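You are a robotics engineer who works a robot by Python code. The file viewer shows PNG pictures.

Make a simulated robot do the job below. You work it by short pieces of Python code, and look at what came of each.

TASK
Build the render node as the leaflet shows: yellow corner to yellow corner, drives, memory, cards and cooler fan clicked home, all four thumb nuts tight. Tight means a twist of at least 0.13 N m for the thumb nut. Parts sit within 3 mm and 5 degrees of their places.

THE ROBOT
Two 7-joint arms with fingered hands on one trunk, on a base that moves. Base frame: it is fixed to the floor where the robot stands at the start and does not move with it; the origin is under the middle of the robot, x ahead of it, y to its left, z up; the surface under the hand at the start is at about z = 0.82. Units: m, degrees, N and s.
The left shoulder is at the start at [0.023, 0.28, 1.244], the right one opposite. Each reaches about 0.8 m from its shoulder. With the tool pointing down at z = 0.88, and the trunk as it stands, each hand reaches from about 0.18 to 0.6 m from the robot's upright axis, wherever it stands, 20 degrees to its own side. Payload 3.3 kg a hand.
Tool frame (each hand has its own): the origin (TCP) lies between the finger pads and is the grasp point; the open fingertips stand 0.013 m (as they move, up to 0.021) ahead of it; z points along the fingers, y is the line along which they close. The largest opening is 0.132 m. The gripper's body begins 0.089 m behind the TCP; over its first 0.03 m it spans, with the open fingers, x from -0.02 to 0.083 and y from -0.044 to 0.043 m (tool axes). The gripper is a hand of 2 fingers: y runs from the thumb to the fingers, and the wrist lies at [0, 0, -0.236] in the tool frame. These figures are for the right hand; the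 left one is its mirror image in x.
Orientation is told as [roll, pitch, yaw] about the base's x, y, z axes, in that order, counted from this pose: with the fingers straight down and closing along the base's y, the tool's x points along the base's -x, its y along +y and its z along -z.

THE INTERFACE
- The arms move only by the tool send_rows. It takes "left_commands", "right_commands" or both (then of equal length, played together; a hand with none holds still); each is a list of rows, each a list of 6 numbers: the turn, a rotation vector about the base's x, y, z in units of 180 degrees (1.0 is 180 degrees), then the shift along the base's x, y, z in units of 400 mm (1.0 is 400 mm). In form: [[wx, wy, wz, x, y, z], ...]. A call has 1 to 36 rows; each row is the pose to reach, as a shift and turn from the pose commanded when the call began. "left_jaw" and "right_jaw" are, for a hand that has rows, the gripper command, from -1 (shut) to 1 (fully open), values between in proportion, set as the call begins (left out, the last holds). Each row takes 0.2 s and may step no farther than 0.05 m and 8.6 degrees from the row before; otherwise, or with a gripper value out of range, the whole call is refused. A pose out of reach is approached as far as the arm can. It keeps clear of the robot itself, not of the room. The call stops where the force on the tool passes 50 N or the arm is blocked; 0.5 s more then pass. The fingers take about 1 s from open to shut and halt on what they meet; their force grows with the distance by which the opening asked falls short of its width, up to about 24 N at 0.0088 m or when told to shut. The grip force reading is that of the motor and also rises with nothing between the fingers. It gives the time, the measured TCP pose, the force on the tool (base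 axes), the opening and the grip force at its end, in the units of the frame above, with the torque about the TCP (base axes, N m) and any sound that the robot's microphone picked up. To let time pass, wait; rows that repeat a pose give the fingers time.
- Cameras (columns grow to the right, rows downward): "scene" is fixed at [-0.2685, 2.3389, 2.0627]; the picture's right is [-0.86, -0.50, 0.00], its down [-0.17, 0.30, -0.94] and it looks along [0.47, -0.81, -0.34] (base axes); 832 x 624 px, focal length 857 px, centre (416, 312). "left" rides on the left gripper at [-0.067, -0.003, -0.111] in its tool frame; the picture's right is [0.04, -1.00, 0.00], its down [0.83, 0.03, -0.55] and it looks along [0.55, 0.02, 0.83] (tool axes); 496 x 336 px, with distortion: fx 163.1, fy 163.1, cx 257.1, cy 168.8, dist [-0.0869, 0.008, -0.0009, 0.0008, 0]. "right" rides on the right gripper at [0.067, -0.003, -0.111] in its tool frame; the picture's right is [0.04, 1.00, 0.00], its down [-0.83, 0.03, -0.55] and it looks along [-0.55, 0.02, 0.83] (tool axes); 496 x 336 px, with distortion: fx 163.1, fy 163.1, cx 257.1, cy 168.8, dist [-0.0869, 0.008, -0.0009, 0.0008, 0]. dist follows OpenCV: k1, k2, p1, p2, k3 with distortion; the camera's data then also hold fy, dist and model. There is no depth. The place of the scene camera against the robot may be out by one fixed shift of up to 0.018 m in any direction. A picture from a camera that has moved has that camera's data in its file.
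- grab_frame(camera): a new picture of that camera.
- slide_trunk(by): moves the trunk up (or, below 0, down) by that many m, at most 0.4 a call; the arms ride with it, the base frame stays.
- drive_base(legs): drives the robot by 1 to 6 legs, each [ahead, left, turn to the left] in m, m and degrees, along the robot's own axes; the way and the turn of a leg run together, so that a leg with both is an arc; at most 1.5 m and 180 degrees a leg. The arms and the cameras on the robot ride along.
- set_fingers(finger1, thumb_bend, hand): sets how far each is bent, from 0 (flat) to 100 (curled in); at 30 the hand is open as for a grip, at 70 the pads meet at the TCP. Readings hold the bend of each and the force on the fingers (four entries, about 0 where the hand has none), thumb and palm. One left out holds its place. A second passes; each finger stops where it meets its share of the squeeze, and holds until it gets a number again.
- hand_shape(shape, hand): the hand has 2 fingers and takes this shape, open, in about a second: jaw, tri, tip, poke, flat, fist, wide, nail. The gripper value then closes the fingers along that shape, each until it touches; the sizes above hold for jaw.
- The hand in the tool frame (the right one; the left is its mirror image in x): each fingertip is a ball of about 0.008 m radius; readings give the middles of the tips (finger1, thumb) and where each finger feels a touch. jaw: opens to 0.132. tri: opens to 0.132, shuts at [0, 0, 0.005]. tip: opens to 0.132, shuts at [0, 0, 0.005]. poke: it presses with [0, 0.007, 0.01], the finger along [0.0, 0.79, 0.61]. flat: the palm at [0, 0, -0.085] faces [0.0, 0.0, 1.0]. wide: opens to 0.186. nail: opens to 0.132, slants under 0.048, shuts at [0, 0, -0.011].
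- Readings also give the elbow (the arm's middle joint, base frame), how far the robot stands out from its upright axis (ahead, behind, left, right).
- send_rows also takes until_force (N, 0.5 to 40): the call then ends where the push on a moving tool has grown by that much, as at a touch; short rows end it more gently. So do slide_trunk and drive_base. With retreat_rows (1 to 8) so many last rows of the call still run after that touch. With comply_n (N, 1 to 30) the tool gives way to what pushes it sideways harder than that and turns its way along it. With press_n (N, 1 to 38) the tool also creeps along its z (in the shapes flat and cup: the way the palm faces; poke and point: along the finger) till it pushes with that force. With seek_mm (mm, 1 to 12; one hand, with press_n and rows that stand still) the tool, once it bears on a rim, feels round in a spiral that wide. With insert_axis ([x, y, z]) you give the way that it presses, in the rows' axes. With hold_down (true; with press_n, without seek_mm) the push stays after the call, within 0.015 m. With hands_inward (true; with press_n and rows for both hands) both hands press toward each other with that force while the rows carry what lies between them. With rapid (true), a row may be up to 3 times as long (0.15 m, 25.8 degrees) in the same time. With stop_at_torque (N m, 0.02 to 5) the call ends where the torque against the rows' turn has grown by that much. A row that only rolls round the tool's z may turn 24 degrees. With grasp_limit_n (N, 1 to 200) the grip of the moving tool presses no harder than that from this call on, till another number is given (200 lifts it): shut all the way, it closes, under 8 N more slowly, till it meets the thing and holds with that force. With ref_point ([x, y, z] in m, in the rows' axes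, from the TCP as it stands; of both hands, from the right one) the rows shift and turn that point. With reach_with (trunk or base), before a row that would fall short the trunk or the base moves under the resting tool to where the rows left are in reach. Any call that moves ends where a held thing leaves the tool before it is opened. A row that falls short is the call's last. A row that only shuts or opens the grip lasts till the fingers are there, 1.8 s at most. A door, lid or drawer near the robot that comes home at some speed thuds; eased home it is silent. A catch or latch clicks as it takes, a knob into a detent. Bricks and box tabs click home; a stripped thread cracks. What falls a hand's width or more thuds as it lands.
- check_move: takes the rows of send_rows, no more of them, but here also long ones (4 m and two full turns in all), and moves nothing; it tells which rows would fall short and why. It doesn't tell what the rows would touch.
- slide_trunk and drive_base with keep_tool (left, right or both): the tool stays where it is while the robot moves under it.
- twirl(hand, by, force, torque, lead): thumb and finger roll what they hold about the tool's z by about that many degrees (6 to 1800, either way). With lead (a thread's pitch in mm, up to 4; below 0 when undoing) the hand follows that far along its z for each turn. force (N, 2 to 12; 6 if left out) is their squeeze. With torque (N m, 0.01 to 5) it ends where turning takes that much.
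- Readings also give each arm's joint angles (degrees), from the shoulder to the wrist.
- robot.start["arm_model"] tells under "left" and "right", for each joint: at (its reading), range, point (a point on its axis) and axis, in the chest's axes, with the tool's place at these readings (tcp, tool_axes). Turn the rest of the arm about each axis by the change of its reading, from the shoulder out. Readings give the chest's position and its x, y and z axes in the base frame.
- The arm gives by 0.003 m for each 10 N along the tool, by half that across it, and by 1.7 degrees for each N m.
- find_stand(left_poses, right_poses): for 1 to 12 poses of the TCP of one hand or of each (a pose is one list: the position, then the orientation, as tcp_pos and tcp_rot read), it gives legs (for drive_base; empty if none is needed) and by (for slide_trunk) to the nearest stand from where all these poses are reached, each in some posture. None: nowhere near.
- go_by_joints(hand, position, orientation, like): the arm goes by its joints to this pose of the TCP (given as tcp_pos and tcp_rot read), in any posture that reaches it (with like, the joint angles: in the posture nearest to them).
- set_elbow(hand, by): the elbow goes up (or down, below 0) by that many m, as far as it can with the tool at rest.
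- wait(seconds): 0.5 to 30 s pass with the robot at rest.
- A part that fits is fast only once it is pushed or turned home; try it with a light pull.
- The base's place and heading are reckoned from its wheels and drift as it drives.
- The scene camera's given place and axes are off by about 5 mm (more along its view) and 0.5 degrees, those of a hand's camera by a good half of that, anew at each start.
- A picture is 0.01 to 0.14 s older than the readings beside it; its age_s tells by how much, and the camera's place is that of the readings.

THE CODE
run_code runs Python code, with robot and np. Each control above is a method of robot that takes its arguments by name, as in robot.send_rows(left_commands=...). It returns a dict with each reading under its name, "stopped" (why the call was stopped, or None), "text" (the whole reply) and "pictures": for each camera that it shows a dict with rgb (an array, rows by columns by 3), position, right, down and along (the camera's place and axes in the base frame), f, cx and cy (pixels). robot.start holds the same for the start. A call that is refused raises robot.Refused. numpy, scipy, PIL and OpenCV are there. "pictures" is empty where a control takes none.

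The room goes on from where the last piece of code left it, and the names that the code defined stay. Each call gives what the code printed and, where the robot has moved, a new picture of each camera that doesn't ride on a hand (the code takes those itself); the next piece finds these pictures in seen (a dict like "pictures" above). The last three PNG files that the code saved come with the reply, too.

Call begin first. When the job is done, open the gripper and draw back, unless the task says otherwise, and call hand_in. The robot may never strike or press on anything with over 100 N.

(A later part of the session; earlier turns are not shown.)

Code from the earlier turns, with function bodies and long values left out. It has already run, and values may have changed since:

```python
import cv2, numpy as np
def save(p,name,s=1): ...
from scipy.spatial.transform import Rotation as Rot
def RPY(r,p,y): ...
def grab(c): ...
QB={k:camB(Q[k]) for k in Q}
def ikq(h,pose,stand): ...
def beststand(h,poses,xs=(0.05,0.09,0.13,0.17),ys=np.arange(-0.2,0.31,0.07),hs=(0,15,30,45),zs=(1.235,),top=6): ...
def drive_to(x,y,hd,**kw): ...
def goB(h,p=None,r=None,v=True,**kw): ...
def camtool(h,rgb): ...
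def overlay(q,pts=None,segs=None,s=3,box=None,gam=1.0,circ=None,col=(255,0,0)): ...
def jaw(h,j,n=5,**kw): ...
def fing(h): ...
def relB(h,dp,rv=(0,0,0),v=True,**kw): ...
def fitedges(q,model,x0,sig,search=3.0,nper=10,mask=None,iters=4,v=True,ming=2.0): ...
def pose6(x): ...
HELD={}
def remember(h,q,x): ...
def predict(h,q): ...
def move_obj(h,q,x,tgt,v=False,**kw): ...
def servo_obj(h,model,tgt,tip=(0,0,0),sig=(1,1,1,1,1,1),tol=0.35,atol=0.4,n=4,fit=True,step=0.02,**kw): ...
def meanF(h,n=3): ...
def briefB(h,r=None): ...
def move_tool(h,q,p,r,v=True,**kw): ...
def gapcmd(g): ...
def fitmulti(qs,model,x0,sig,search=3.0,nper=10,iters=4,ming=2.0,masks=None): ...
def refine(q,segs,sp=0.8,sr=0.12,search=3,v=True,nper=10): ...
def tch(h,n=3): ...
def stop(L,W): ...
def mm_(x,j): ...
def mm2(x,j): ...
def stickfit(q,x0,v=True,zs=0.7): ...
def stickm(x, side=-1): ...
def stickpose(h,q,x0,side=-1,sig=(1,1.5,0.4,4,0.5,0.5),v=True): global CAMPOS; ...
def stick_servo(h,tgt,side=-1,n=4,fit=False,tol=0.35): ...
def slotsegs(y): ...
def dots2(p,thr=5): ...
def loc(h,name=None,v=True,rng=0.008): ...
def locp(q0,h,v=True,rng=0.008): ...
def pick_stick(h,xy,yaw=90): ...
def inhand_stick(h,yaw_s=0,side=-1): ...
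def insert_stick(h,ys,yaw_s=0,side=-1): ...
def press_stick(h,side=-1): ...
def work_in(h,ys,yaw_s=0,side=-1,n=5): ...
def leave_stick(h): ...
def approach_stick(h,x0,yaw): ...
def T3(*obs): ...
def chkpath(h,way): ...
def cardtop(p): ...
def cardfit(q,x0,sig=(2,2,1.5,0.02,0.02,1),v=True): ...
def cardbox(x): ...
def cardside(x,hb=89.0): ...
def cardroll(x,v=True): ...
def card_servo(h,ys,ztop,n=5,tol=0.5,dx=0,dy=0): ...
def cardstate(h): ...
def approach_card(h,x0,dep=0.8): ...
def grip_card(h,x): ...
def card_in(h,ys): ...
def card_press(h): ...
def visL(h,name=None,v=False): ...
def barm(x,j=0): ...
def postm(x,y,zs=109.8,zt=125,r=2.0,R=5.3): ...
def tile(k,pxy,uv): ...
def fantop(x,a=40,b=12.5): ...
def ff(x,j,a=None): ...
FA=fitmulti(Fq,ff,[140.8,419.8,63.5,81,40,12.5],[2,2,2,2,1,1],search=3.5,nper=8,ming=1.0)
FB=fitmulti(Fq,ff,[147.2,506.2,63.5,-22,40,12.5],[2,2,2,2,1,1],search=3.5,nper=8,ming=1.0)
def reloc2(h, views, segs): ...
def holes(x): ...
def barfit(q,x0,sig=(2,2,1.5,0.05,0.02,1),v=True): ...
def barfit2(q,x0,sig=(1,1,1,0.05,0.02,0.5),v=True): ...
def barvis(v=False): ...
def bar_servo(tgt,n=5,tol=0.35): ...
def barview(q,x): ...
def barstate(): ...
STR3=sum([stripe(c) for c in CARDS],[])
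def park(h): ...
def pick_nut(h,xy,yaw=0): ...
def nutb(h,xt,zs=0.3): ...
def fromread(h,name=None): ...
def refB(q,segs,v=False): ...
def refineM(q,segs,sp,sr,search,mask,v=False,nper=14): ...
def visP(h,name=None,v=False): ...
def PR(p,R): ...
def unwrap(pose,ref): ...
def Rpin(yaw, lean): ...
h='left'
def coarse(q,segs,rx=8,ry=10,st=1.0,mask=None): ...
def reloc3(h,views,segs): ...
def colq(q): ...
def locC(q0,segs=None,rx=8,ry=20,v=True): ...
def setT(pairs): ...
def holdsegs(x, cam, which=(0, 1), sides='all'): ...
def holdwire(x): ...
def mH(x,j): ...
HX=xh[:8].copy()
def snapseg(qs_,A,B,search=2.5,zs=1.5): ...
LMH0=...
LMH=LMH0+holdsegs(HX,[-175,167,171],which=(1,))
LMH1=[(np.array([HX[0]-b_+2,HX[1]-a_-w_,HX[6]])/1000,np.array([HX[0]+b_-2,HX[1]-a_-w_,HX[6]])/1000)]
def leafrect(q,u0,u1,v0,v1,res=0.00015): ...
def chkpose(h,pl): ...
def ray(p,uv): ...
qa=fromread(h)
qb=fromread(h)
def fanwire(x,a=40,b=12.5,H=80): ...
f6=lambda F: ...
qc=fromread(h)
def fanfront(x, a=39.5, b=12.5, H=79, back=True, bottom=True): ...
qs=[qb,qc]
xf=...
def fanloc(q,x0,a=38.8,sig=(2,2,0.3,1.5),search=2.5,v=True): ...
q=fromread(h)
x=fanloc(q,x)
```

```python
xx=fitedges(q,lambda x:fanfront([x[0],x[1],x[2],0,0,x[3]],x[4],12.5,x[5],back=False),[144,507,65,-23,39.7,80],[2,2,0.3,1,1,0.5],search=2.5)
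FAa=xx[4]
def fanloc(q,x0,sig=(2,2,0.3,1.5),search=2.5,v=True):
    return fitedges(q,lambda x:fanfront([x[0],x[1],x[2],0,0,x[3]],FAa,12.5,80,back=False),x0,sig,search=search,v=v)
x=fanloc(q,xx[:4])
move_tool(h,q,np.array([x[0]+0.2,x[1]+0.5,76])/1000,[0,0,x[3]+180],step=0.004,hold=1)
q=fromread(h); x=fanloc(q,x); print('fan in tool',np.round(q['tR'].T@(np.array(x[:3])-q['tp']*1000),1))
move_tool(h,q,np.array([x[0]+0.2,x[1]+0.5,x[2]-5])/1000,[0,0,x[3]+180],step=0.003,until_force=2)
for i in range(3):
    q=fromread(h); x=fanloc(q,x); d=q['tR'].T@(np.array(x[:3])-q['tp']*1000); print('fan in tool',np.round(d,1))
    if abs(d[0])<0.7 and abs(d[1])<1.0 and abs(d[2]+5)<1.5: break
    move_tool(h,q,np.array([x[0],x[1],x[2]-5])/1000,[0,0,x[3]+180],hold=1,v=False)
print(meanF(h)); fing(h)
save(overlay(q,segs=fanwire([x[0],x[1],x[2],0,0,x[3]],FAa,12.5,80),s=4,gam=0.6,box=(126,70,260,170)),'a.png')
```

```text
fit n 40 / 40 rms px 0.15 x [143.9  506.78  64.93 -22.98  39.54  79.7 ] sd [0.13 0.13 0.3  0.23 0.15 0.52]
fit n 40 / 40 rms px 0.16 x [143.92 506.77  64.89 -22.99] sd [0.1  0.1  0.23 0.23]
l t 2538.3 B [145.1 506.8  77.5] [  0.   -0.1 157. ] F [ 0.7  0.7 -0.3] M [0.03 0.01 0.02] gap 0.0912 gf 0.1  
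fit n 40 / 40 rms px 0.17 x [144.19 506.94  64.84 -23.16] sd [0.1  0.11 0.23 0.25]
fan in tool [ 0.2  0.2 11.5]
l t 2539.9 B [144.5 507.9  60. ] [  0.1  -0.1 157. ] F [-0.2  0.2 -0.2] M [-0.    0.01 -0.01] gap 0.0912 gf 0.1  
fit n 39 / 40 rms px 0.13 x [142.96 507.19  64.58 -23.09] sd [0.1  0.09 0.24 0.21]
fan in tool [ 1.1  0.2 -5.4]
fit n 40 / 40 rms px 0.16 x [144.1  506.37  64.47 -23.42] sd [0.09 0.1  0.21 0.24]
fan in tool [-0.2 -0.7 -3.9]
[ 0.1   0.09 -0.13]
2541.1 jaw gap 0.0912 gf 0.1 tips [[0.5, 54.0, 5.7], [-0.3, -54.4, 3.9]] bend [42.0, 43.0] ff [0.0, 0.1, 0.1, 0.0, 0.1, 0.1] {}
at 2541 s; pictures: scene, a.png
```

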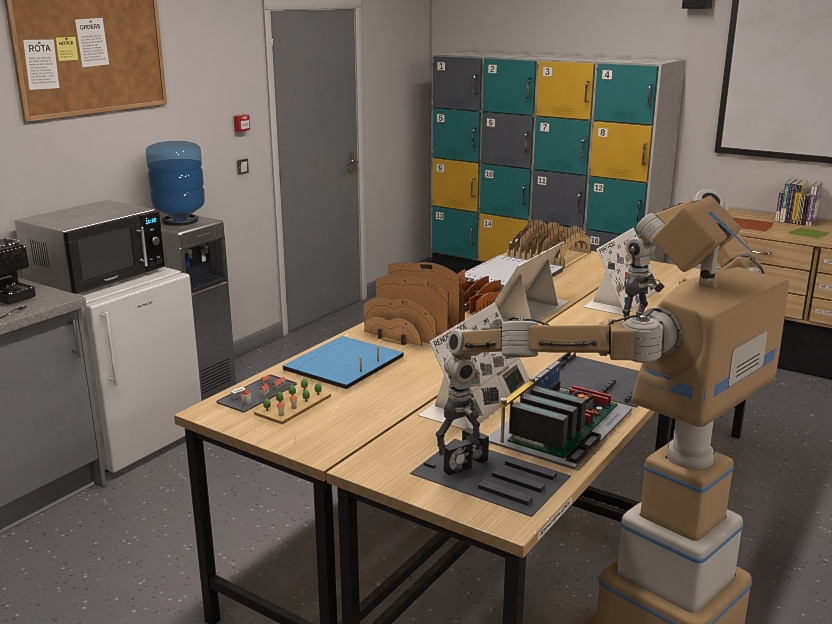

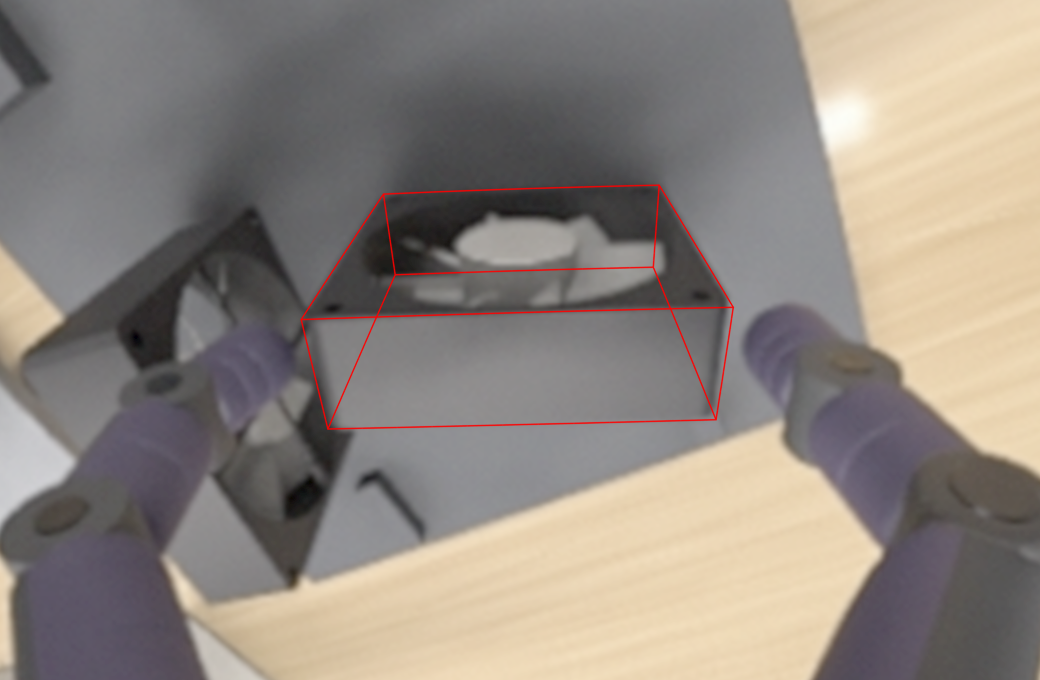

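```python
relB(h,[0,0,-0.002],step=0.001,until_force=2)
q=fromread(h); x=fanloc(q,x); d=q['tR'].T@(np.array(x[:3])-q['tp']*1000); print('fan in tool',np.round(d,1))
jaw(h,-1,n=6,grasp_limit_n=5); tch(h,2); jaw(h,-1,n=3,grasp_limit_n=12); tch(h,3); print(meanF(h))
def fan_tool(h,x0,sig=(1.5,1.5,1.5,2,2,1.5),v=True,search=2.5):
    # fan pose in a frame fixed to the hand: hand at origin, yaw 180
    qt=camtool(h,grab(h)['rgb']); Rt=RPY(0,0,180); q=dict(qt); q['position']=Rt@qt['position']
    for k in ('right','down','along'): q[k]=Rt@qt[k]
    x=fitedges(q,lambda x:fanfront(x,FAa,12.5,80,back=False)+fanfront(x,FAa-1.2,12.5,80)[5:],x0,sig,search=search,v=v); return q,x
qt,xt=fan_tool(h,[0,0,6,0,0,0])
relB(h,[0,0,0.008],step=0.002); print(meanF(h,8)); qt,xt=fan_tool(h,xt)
save(overlay(qt,segs=fanwire(xt,FAa,12.5,80),s=4,gam=0.6,box=(126,70,260,170)),'a.png')
```

```text
l t 2541.9 B [144.5 504.8  59.1] [  0.   -0.1 156.9] F [ 0.1 -0.1 -1.3] M [-0.05 -0.01 -0.03] gap 0.0912 gf 0.0  
fit n 39 / 40 rms px 0.18 x [143.3  507.37  64.36 -23.25] sd [0.09 0.1  0.21 0.23]
fan in tool [-0.1 -1.5 -6.4]
t 2544.9 touch [[-0.5, 37.4, 5.2], [0.4, -42.6, 3.6]] gap 0.0735 ff [5.0, 0.0, 0.1, 0.0, 5.3, 0.1] tips [[0.2, 41.6, 3.9], [0.3, -48.2, 4.9]]
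t 2547.1 touch [[0.1, 36.8, 4.8], [0.4, -42.8, 4.1]] gap 0.0721 ff [11.6, 0.0, 0.0, 0.1, 11.6, 0.0] tips [[0.2, 41.6, 3.9], [0.6, -48.7, 4.4]]
[0.01 0.07 0.06]
fit n 52 / 60 rms px 0.44 x [-0.14  1.19  6.56  1.66 -0.29  0.74] sd [0.15 0.15 0.28 0.24 0.15 0.2 ]
l t 2549.2 B [144.6 505.4  66.3] [  0.   -0.1 157. ] F [-0.4 -0.2 -1.1] M [-0.    0.01  0.01] gap 0.0721 gf 11.9  
[-0.04 -0.02 -0.85]
fit n 58 / 60 rms px 0.36 x [ 0.35  3.87  5.42 -0.77  0.19 -0.89] sd [0.12 0.11 0.21 0.19 0.17 0.23]
at 2551 s; pictures: scene, a.png
```

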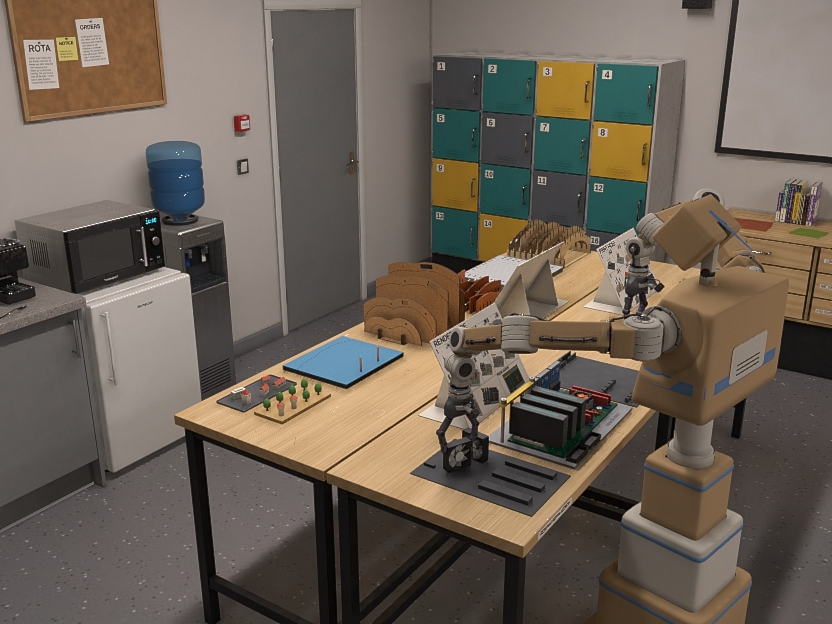

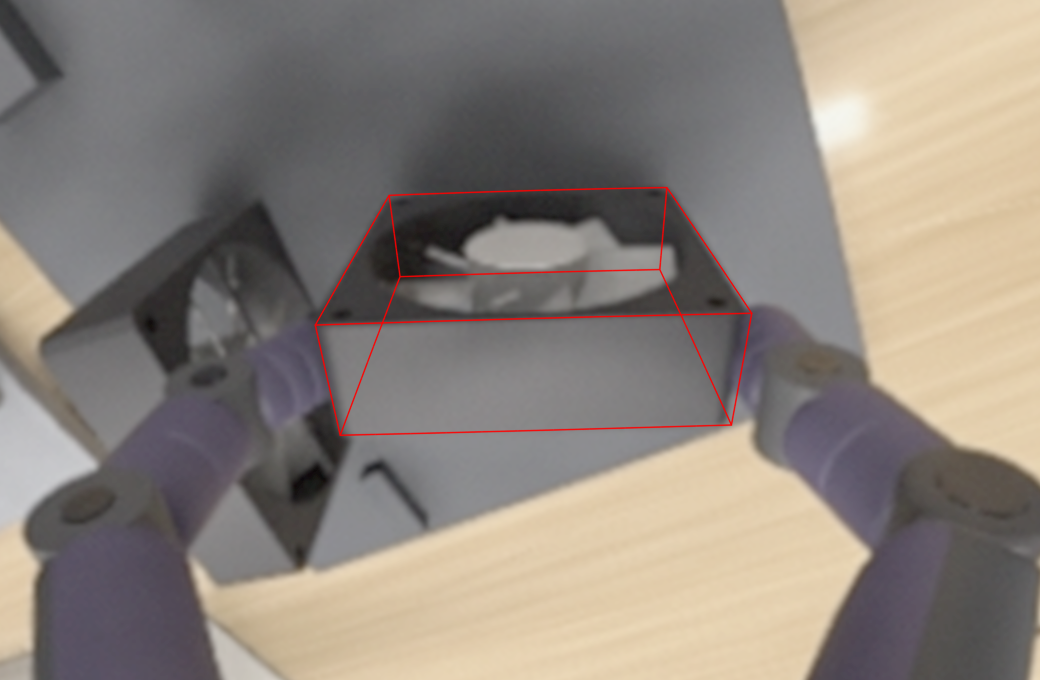

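```python
way=[([144,506,155],0),([40,450,155],23),([-110,380,140],23),([-110,260,125],23),([-108,160,110],23),([-106,160,62],23)]
assert chkpath(h,way)
relB(h,[0,0,0.088],step=0.012)
goB(h,np.array([40,450,155])/1000,[0,0,180],step=0.02,astep=4,v=False)
goB(h,np.array([-110,380,140])/1000,[0,0,180],step=0.02,v=False)
goB(h,np.array([-110,260,125])/1000,[0,0,180],step=0.02,v=False)
goB(h,np.array([-107,160,108])/1000,[0,0,180],step=0.02)
qt,xt=fan_tool(h,xt); qt,xt=fan_tool(h,xt,search=1.5)
q0=fromread(h); q=refine(q0,LMH+LMH1,sp=1.5,sr=0.12,search=3); print(np.round((q['tp']-q0['tp'])*1000,1))
save(overlay(q,segs=[list(s) for s in LMH+LMH1],s=2.5,gam=0.7,box=(0,40,496,200)),'a.png')
save(overlay(qt,segs=fanwire(xt,FAa,12.5,80),s=6,gam=0.6,box=(176,90,160,100)),'b.png')
```

```text
16 every row is in reach
left fingertips at the last pose, as now bent (base frame): [[0.399, 0.081, 0.899], [0.406, 0.172, 0.9]]
l t 2552.8 B [144.5 506.  155.2] [  0.   -0.1 157. ] F [-0.   0.1 -0.4] M [-0.    0.02  0.03] gap 0.0721 gf 12.0  
l t 2561.1 B [-103.8  160.3  105.8] [  0.1   0.  179.8] F [-0.4  1.1 -0.8] M [-0.02  0.02  0.  ] gap 0.072 gf 11.6  
fit n 54 / 60 rms px 0.35 x [ 0.28  3.86  5.52 -0.91 -0.23 -0.67] sd [0.14 0.13 0.25 0.23 0.12 0.21]
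fit n 55 / 60 rms px 0.37 x [ 0.51  3.46  5.04 -0.63 -0.15 -0.49] sd [0.16 0.15 0.3  0.24 0.12 0.2 ]
fit n 103 / 110 rms px 0.33 x [-1.78  0.22  0.55 -0.04  0.12 -0.07] sd [0.43 0.47 0.3  0.12 0.08 0.04]
[ 0.5 -1.5 -0.3]
at 2561 s; pictures: scene, a.png, b.png
```

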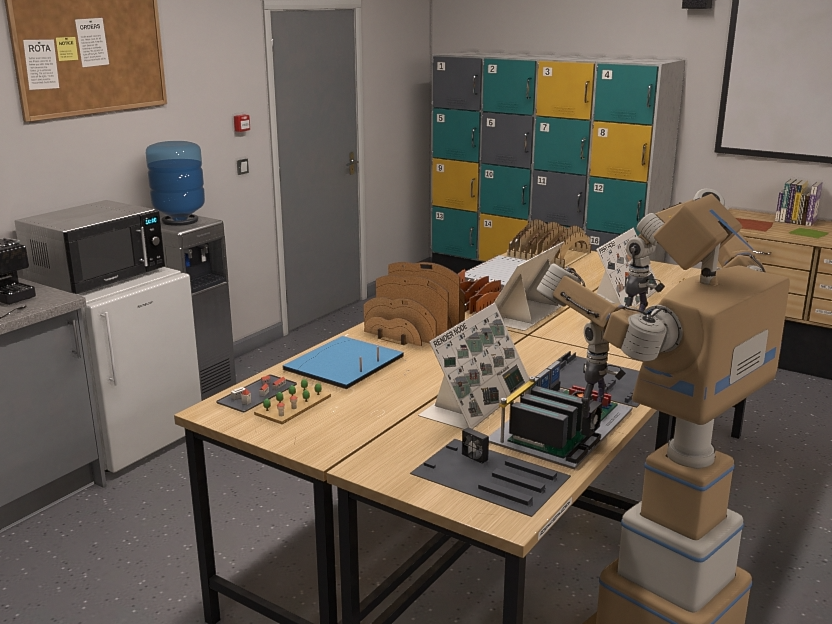

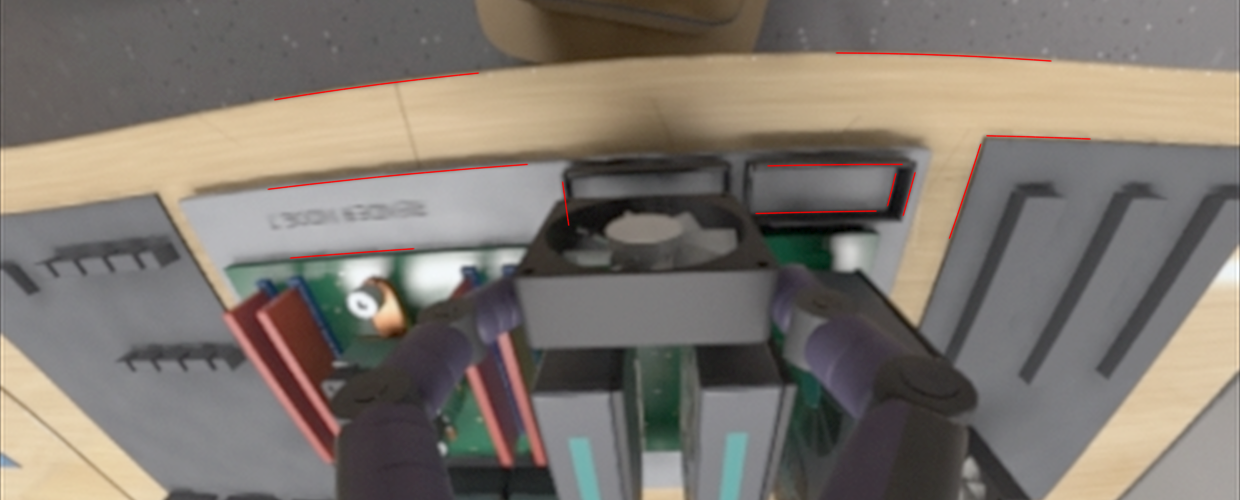

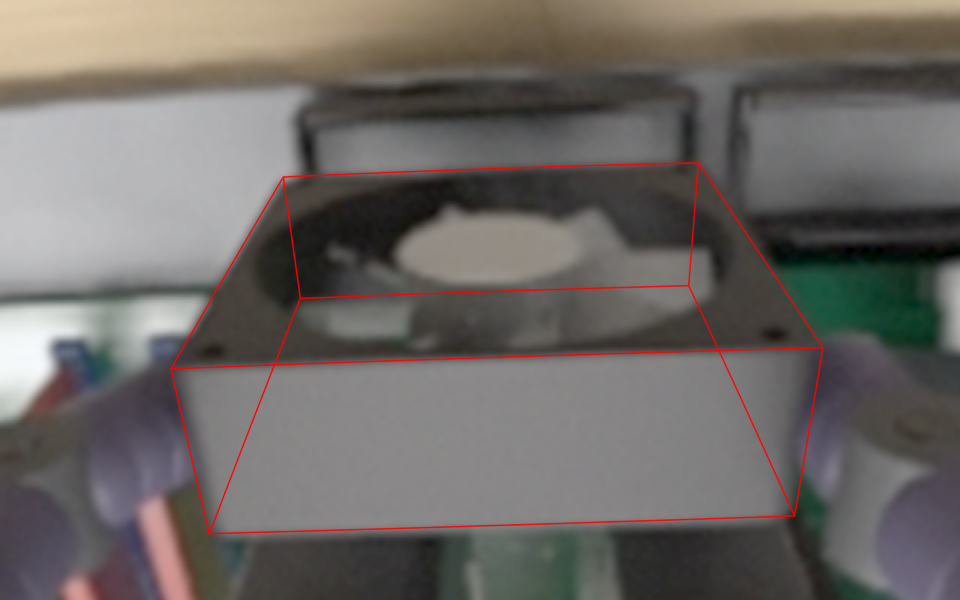

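```python
def visH(h,name=None,v=False):
    q0=fromread(h); q=refine(q0,LMHcur,sp=1.5,sr=0.1,search=3,v=False); q=refine(q,LMHcur,sp=0.6,sr=0.05,search=1.5,v=v); q['n']=10
    if name: QB[name]=q
    return q
LMHcur=LMH; vis=visH
def fanm1(x):
    L=fanfront(x,FAa,12.5,80); return L[:5]
q=vis(h); c=q['tp']+q['tR']@RPY(0,0,180).T@(np.array(xt[:3])/1000); Rf=q['tR']@RPY(0,0,180).T@pose6(xt)[1]
x=np.r_[c*1000,Rot.from_matrix(Rf).as_euler('xyz',degrees=True)]; remember(h,q,x); print(np.round(x,2))
q,x=servo_obj(h,fanm1,[HX[0],HX[1],96,0,0,0],tip=(0,0,-80),sig=(0.4,0.4,0.3,0.3,0.3,0.3),tol=0.8,atol=0.5,n=2,search=2)
q,x=servo_obj(h,fanm1,[HX[0],HX[1],88.5,0,0,0],tip=(0,0,-80),sig=(0.4,0.4,0.3,0.3,0.3,0.3),tol=0.35,atol=0.4,n=5,step=0.004,search=2)
print(np.round(x,2))
save(np.vstack([overlay(q,segs=fanwire(x,FAa,12.5,80)+holdwire(HX),s=7,gam=0.6,box=(186,100,150,65)),overlay(q,s=7,gam=0.6,box=(186,100,150,65))]),'a.png')
```

```text
[-104.1   163.01  109.75   -0.7    -0.15   -0.56]
 n 10 tip err [ -2.1    1.42 -15.81] ang [0.47 0.4  0.49] inhand [-0.3 -3.5 -6.9]
 n 10 tip err [-1.35 -0.53 -0.28] ang [0.02 0.1  0.02] inhand [-0.4 -3.5 -7.1]
 n 10 tip err [ 0.71 -0.44 -1.92] ang [0.14 0.06 0.04] inhand [-0.4 -3.6 -7.2]
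 n 10 tip err [ 0.7  -0.5  -9.41] ang [0.17 0.1  0.03] inhand [-0.5 -3.6 -7.3]
 n 10 tip err [1.79 0.05 0.29] ang [-0.   -0.29  0.08] inhand [-0.6 -3.8 -7.4]
 n 10 tip err [ 1.3  -0.19 -0.73] ang [-0.01 -1.26  0.1 ] inhand [-0.6 -4.  -7.5]
 n 10 tip err [-1.77 -1.27  0.54] ang [-0.26  1.33 -0.23] inhand [-0.5 -3.6 -7.3]
 n 10 tip err [ 1.18  0.36 -0.58] ang [-0.04 -1.06 -0.28] inhand [-0.5 -3.8 -7.3]
 n 10 tip err [-1.67  0.92  0.78] ang [0.12 0.9  0.26] inhand [-0.4 -3.6 -7.2]
[-105.94  162.9    87.71   -0.12   -0.91   -0.26]
at 2566 s; pictures: scene, a.png
```

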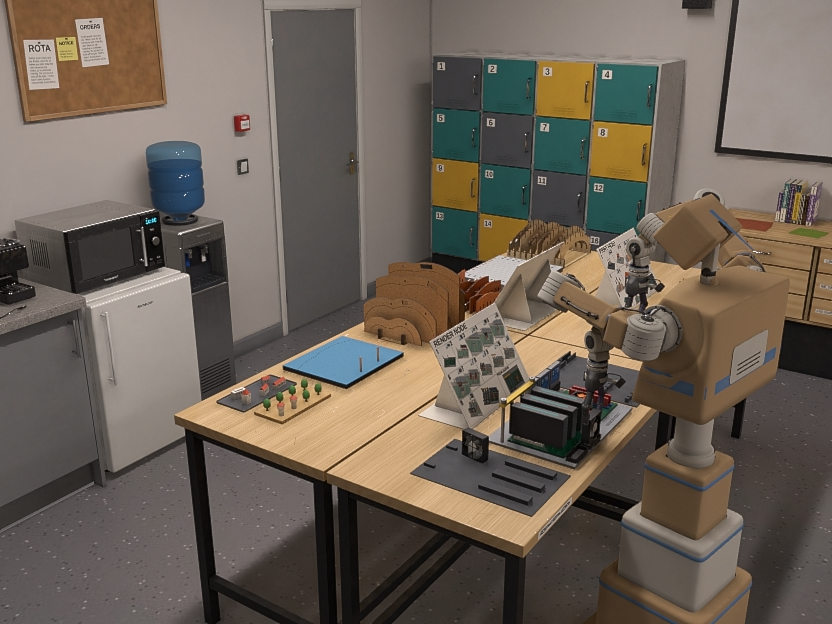

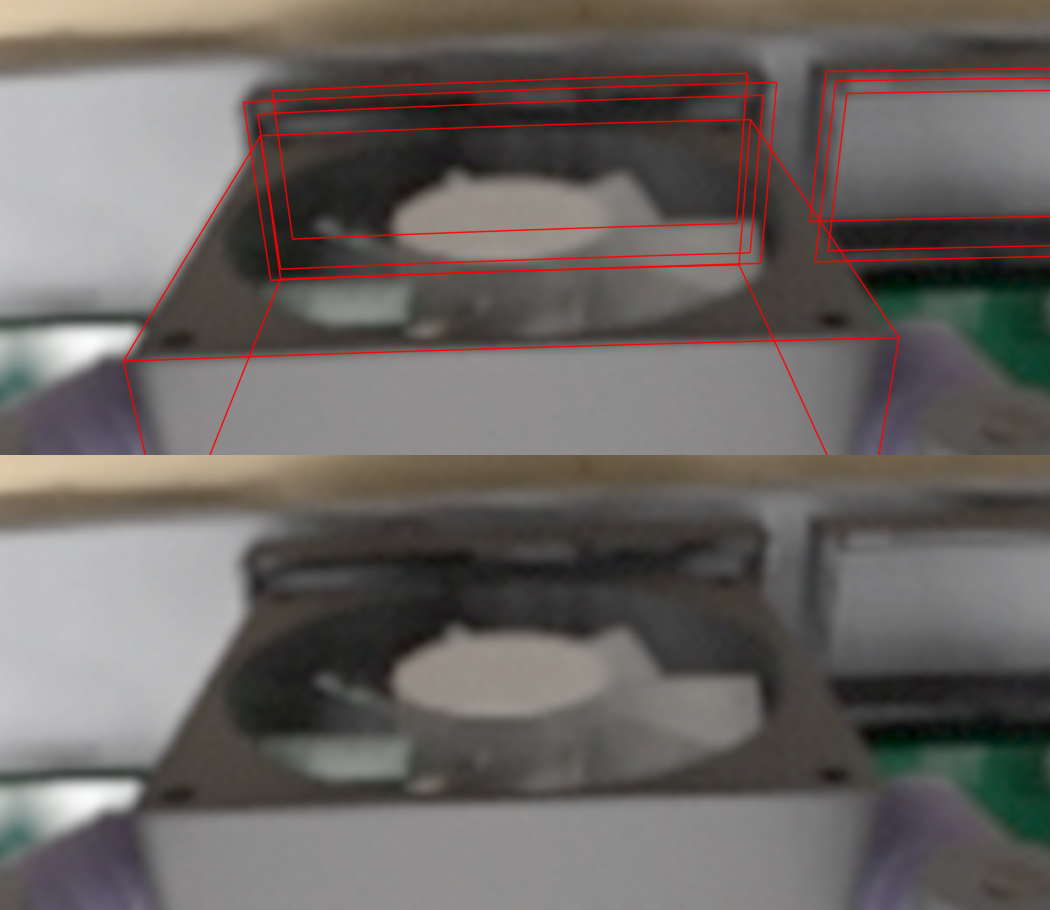

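```python
def setheld(h,xt,yaw=180):
    Rt=RPY(0,0,yaw); c,R=pose6(xt); HELD[h]=(Rt.T@c,Rt.T@R)
def tipstate(h,tgt,tip=(0,0,-80)):
    q=vis(h); x=predict(h,q); c,R=pose6(x); b=c*1000+R@np.array(tip); e=np.array(tgt)-b[:2]
    print('  bottom',np.round(b,2),'err',np.round(e,2),'ang',np.round(x[3:],2)); return q,x,e,b
setheld(h,[0.4,3.65,5.4,-0.75,-0.2,-0.55])
q,x,e,b=tipstate(h,HX[:2])
move_obj(h,q,x,[HX[0],HX[1],88,0,0,0],hold=1,step=0.003)
for i in range(5):
    q,x,e,b=tipstate(h,HX[:2])
    if np.abs(e).max()<0.5: break
    relB(h,np.r_[e*0.9,0]/1000,v=False,hold=1)
relB(h,[0,0,-0.021],step=0.001,until_force=2.5)
q,x,e,b=tipstate(h,HX[:2]); print(meanF(h))
save(np.vstack([overlay(q,segs=fanwire(x,FAa,12.5,80)+holdwire(HX),s=7,gam=0.6,box=(186,100,150,65)),overlay(q,s=7,gam=0.6,box=(186,100,150,65))]),'a.png')
```

```text
bottom [-104.    162.33    5.84] err [-2.35  1.32] ang [-0.49 -0.78 -0.33]
  bottom [-107.55  164.21    7.47] err [ 1.2  -0.56] ang [0.06 0.17 0.13]
  bottom [-107.33  164.19    7.44] err [ 0.98 -0.54] ang [0.07 0.18 0.17]
  bottom [-106.07  162.89    7.24] err [-0.28  0.76] ang [0.06 0.26 0.21]
  bottom [-106.9   164.26    7.45] err [ 0.55 -0.6 ] ang [0.05 0.13 0.15]
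  bottom [-106.67  163.85    7.93] err [ 0.32 -0.2 ] ang [0.07 0.2  0.16]
l t 2572.4 B [-105.6  161.3   67.2] [  -0.7   -0.4 -179.3] F [-0.7  0.   2.5] M [-0.06  0.01 -0.04] gap 0.072 gf 12.2 STOP stopped in row 18 (left hand): the force on the tool changed by as much as was asked; the commanded pose now l 
  bottom [-105.45  163.43   -7.38] err [-0.9   0.22] ang [0.02 0.22 0.14]
[-0.29 -0.03  1.95]
at 2573 s; pictures: scene, a.png
```

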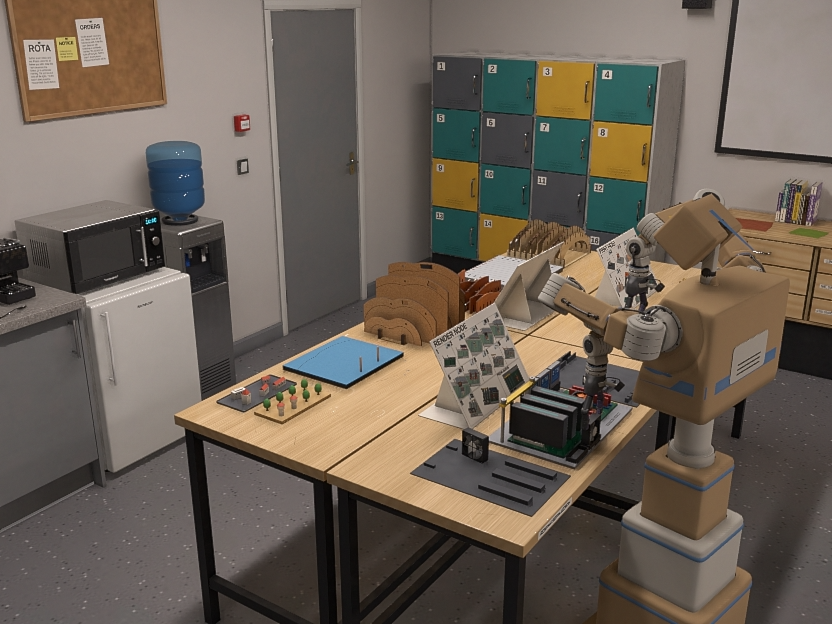

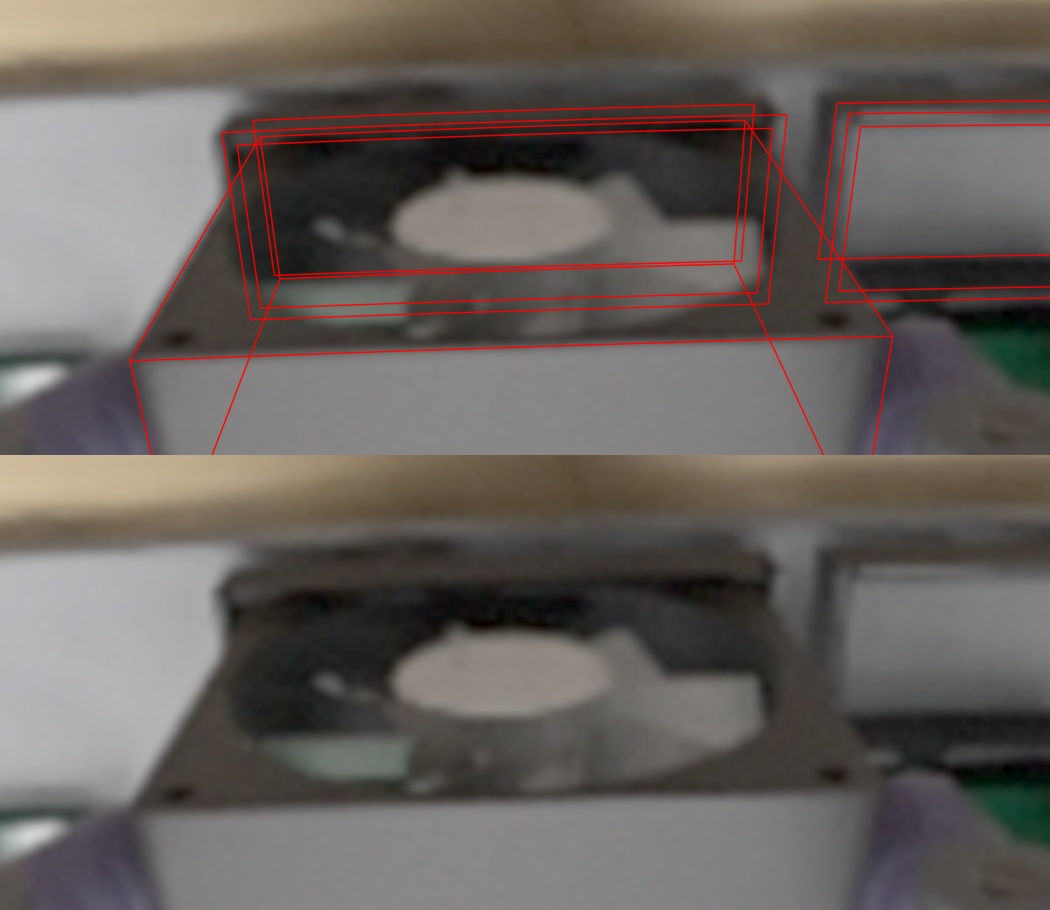

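```python
relB(h,[0,0,-0.005],step=0.0006,until_force=4); q,x,e,b=tipstate(h,HX[:2]); print(meanF(h))
relB(h,[0,0,0.0008],hold=1,v=False); print(meanF(h))
jaw(h,gapcmd(0.100),n=5); fing(h); print(meanF(h))
relB(h,[0,0,0.035],step=0.005)
q=vis(h,'FAN1'); 
x1=fitedges(q,lambda x:fanfront(x,FAa,12.5,80,bottom=False)[:4],[HX[0],HX[1],71.5,0,0,0],[1.5,1.5,1.5,1,1,1],search=2.5)
save(np.vstack([overlay(q,segs=fanwire(x1,FAa,12.5,80),s=6,gam=0.6,box=(166,95,190,75)),overlay(q,s=6,gam=0.6,box=(166,95,190,75))]),'a.png')
```

```text
l t 2574.8 B [-106.   161.1   66.8] [  -0.6   -0.3 -179.4] F [ 0.2 -0.1  2.3] M [-0.07  0.   -0.01] gap 0.0717 gf 11.7 STOP stopped in row 6 (left hand): the force on the tool changed by as much as was asked; the commanded pose now li 
  bottom [-105.81  163.36   -7.73] err [-0.54  0.29] ang [-0.03  0.23  0.16]
[0.08 0.64 1.73]
[0.43 0.67 1.49]
2578.7 jaw gap 0.1015 gf 0.0 tips [[0.1, 58.4, 6.4], [-0.6, -58.8, 4.9]] bend [40.0, 39.0] ff [0.0, 0.0, 0.0, 0.1, 0.1, 0.0] {}
[-0.58  0.01  0.18]
l t 2581.4 B [-105.7  161.2  101.7] [  -0.8   -0.5 -179.4] F [-0.3 -0.3  0. ] M [0.02 0.02 0.02] gap 0.1015 gf 0.0  
fit n 33 / 40 rms px 0.23 x [-107.5   164.66   76.1    -0.08    0.58    0.67] sd [0.2  0.3  0.47 0.41 0.34 0.27]
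at 2581 s; pictures: scene, a.png
```

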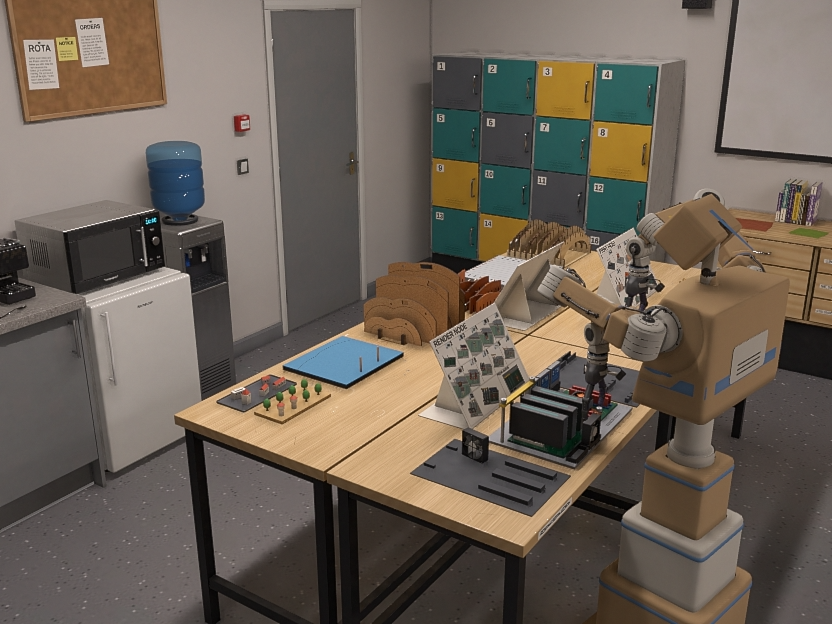

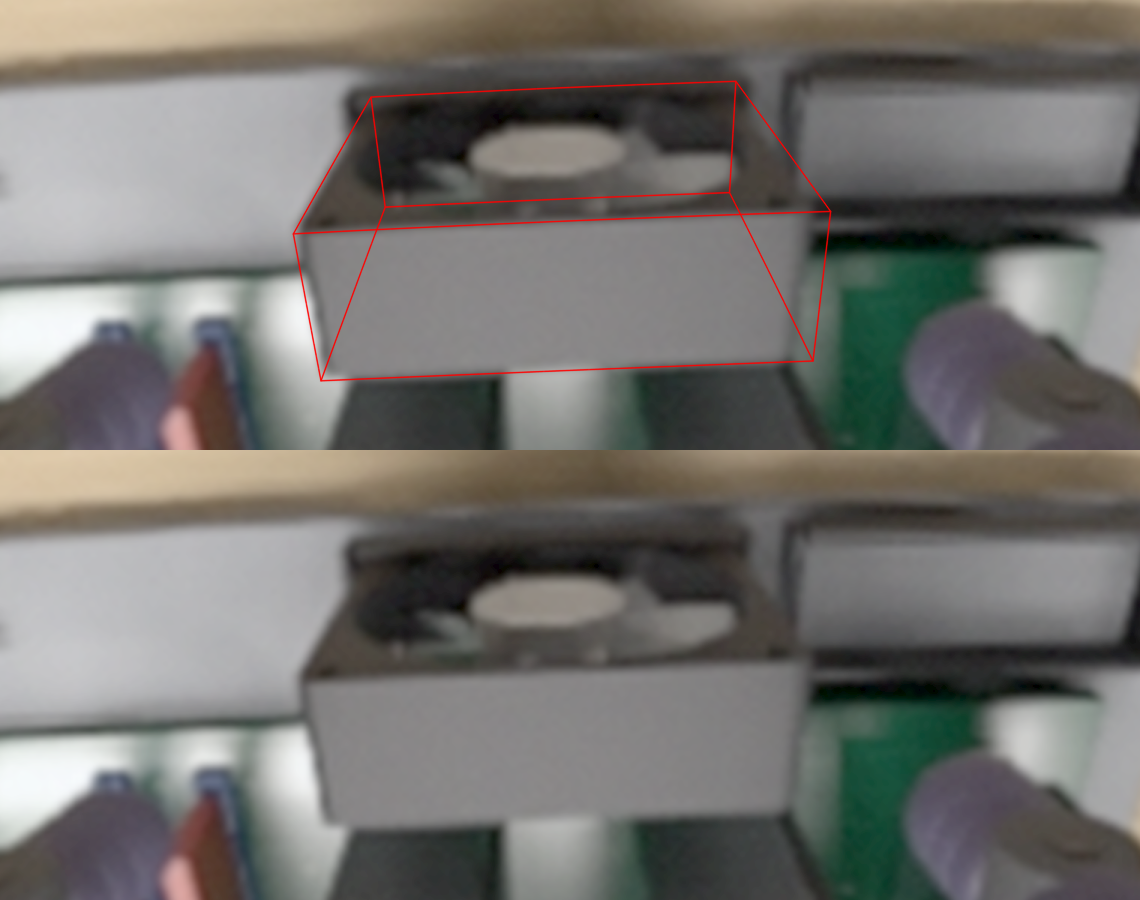

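```python
goB(h,np.array([-110,165,175])/1000,[0,0,180],step=0.015)
LEAN=35
poses2=[unwrap(PR([107,427,62],Rpin(170,LEAN)),170),unwrap(PR([107,427,120],Rpin(170,LEAN)),170),unwrap(PR([-100,400,120],Rpin(90,LEAN)),90),PR([-106,295,68],Rpin(90,LEAN)),PR([-106,295,110],Rpin(90,LEAN))]
print([round(ikq('left',p_,(0.108,0.134,-16,1.29))[0]) for p_ in poses2])
beststand('left',poses2,xs=(0.05,0.108,0.14),ys=(0.0,0.07,0.134,0.2),hs=(-16,-5,5,15,25),zs=(1.235,1.29),top=8)
```

```text
l t 2582.8 B [-110.5  164.3  174.8] [  0.1   0.3 179.7] F [ 0.7 -0.2  0.7] M [0.   0.   0.01] gap 0.1015 gf 0.0  
[31, 24, 14, 13, 7]
36.1 (0.05, 0.134, 5, 1.29) [38, 40, 36, 41, 40]
35.3 (0.05, 0.2, -5, 1.29) [42, 37, 35, 41, 35]
34.8 (0.14, 0.134, 15, 1.29) [37, 37, 36, 40, 35]
34.2 (0.05, 0.134, 5, 1.235) [40, 36, 34, 40, 39]
33.3 (0.14, 0.07, 15, 1.29) [44, 41, 33, 39, 36]
33.2 (0.108, 0.07, 15, 1.29) [38, 40, 33, 39, 38]
32.9 (0.108, 0.2, 5, 1.29) [37, 36, 33, 39, 33]
32.7 (0.05, 0.07, 5, 1.29) [38, 42, 33, 39, 38]
at 2583 s; pictures: scene
```

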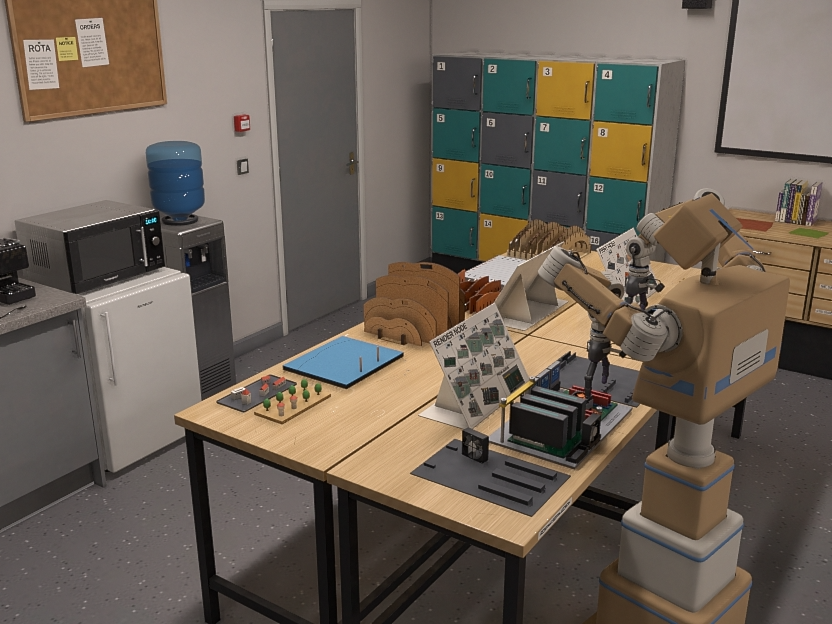

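```python
relB(h,[0,0,0.02],v=False)
drive_to(0.108,0.1344,7); briefB(h)
pairs=[]
for p_,r_ in [([-60,230,160],[0,0,180]),([-95,213,135],[0,0,180])]:
    goB(h,np.array(p_)/1000,r_,step=0.02); q0=fromread(h); q=locC(q0,rx=6,ry=9); pairs.append((q,q0)); print('   d',np.round((q['tp']-q0['tp'])*1000,2),np.round(Rot.from_matrix(q['tR']@q0['tR'].T).as_rotvec(degrees=True),2))
setT(pairs); q0=fromread(h); q=refine(q0,LMH,sp=1.5,sr=0.1,search=3); print('LMH d',np.round((q['tp']-q0['tp'])*1000,2))
save(overlay(q,segs=[list(s) for s in LMH+STR3]+fanwire([HX[0],HX[1],72,0,0,0],FAa,12.5,80),s=2.5,gam=0.7,box=(0,40,496,230)),'a.png')
```

```text
drive None [0.1103, 0.1384, 7.8] [0.1167, 0.1357, 1.303]
l t 2585.2 B [-138.   276.6  195.9] [   0.     0.2 -156.8] F [ 0.4  0.4 -0.3] M [ 0.   -0.01  0.01] gap 0.1015 gf 0.0  
l t 2586.7 B [-58.8 230.  158.7] [  0.1   0.1 179.7] F [ 0.8 -0.  -0.1] M [-0.01 -0.   -0.01] gap 0.1015 gf 0.0  
  coarse [[839.0, 0.0, -1.5], [838.0, 1.5, -1.5], [815.8, -1.5, -1.5]]
fit n 111 / 120 rms px 0.18 x [ 0.13 -0.14  0.2  -0.04 -0.02  0.13] sd [0.39 0.37 0.29 0.1  0.1  0.07]
   d [ 0.25 -0.82  0.47] [ 0.01 -0.02 -0.25]
l t 2588.4 B [-94.9 213.  136.7] [  0.1   0.2 179.8] F [0.5 0.1 1. ] M [0.01 0.   0.02] gap 0.1015 gf 0.0  
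  coarse [[990.4, -1.5, -1.5], [986.2, 0.0, -1.5], [977.2, -3.0, -1.5]]
fit n 120 / 120 rms px 0.11 x [ 0.24  0.27  0.03  0.06 -0.07 -0.06] sd [0.39 0.24 0.27 0.07 0.09 0.05]
   d [-0.19 -1.48 -0.83] [-0.02 -0.04 -0.13]
T change [0.8 1.4 0.2] 0.19
fit n 97 / 100 rms px 0.38 x [-0.66  0.49 -0.56 -0.04  0.02 -0.19] sd [0.49 0.5  0.49 0.1  0.08 0.05]
LMH d [ 0.15 -0.65  0.79]
at 2588 s; pictures: scene, a.png
```

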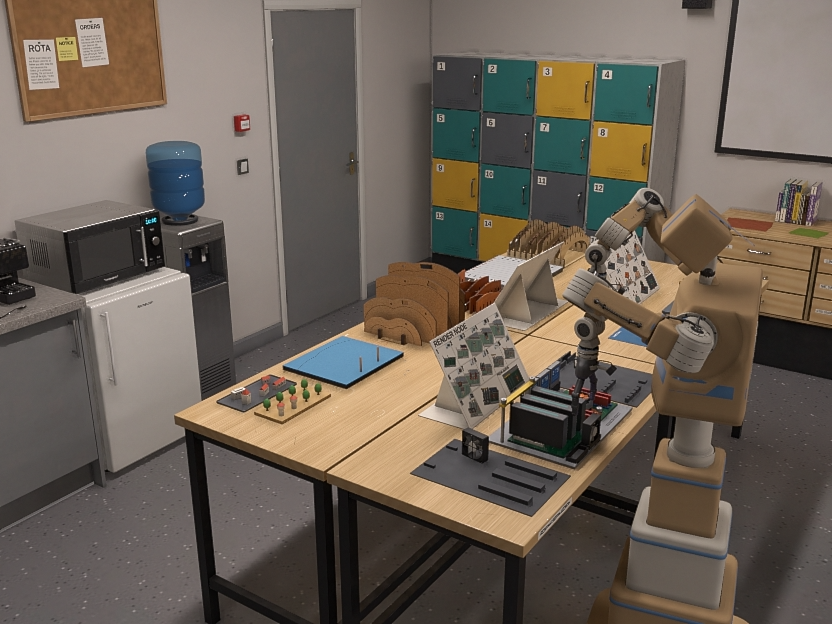

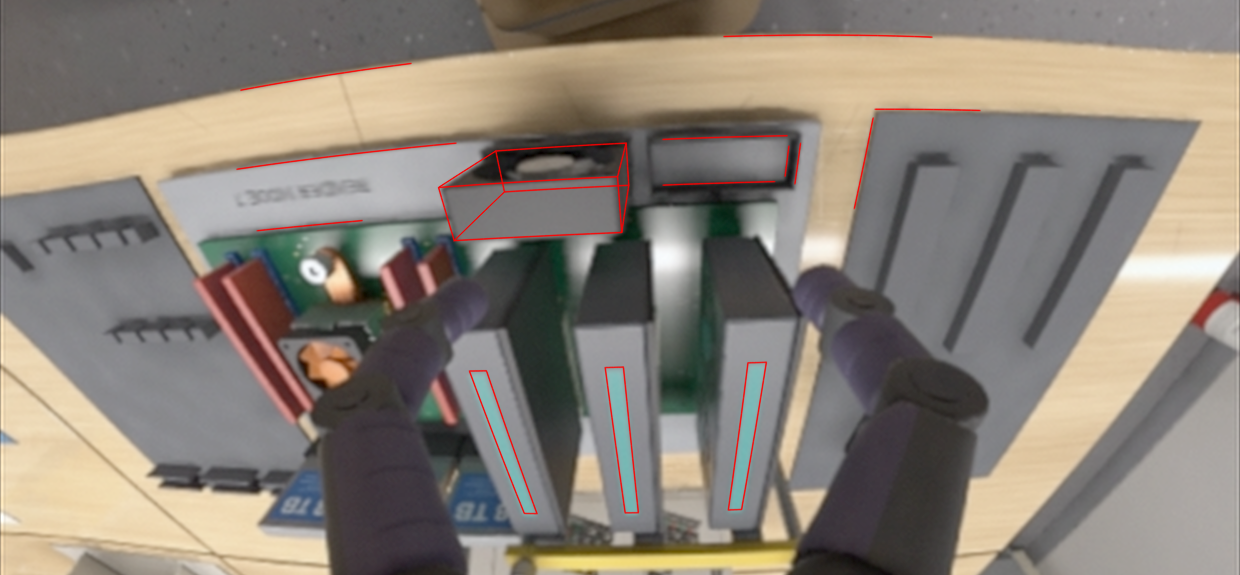

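```python
jaw(h,gapcmd(0.042),n=3)
goB(h,np.array([-106,380,160])/1000,[0,0,135],step=0.025); goB(h,np.array([-106,380,140])/1000,Rpin(90,LEAN),step=0.025)
goB(h,np.array([-106.35,325,100])/1000,Rpin(90,LEAN),step=0.012)
qa=fromread(h)
goB(h,np.array([-106.35,302,78])/1000,Rpin(90,LEAN),step=0.003,until_force=2)
qb=fromread(h)
cardw=[np.array([[-64,248.4,104],[-64,283.4,104],[103,283.4,104]])/1000,np.array([[-64,283.4,104],[-64,283.4,5]])/1000]
save(overlay(qa,segs=holdwire(HX)+fanwire([HX[0],HX[1],72,0,0,0],FAa,12.5,80)+cardw+[list(s) for s in LMH0],s=2,gam=0.7),'a.png')
save(overlay(qb,segs=holdwire(HX)+fanwire([HX[0],HX[1],72,0,0,0],FAa,12.5,80)+cardw+[list(s) for s in LMH0],s=2,gam=0.7),'b.png')
```

```text
l t 2592.8 B [-107.6  381.8  161.6] [  0.   -0.2 135.2] F [-0.4 -0.5  0.3] M [-0.    0.02  0.02] gap 0.0417 gf 0.0  
l t 2594.9 B [-106.4  381.1  139.7] [-0.1 34.7 90. ] F [-0.1  0.1 -1. ] M [ 0.   -0.02 -0.01] gap 0.0417 gf 0.0  
l t 2596.5 B [-107.4  323.1   98.4] [-0.1 35.2 89.7] F [-0.1  0.6 -0.2] M [ 0.02  0.01 -0.02] gap 0.0417 gf 0.1  
l t 2598.9 B [-105.2  303.4   77.4] [-0.1 35.2 89.7] F [ 0.7 -0.4  0.6] M [0.01 0.02 0.01] gap 0.0417 gf 0.0
at 2599 s; pictures: scene, a.png, b.png
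```

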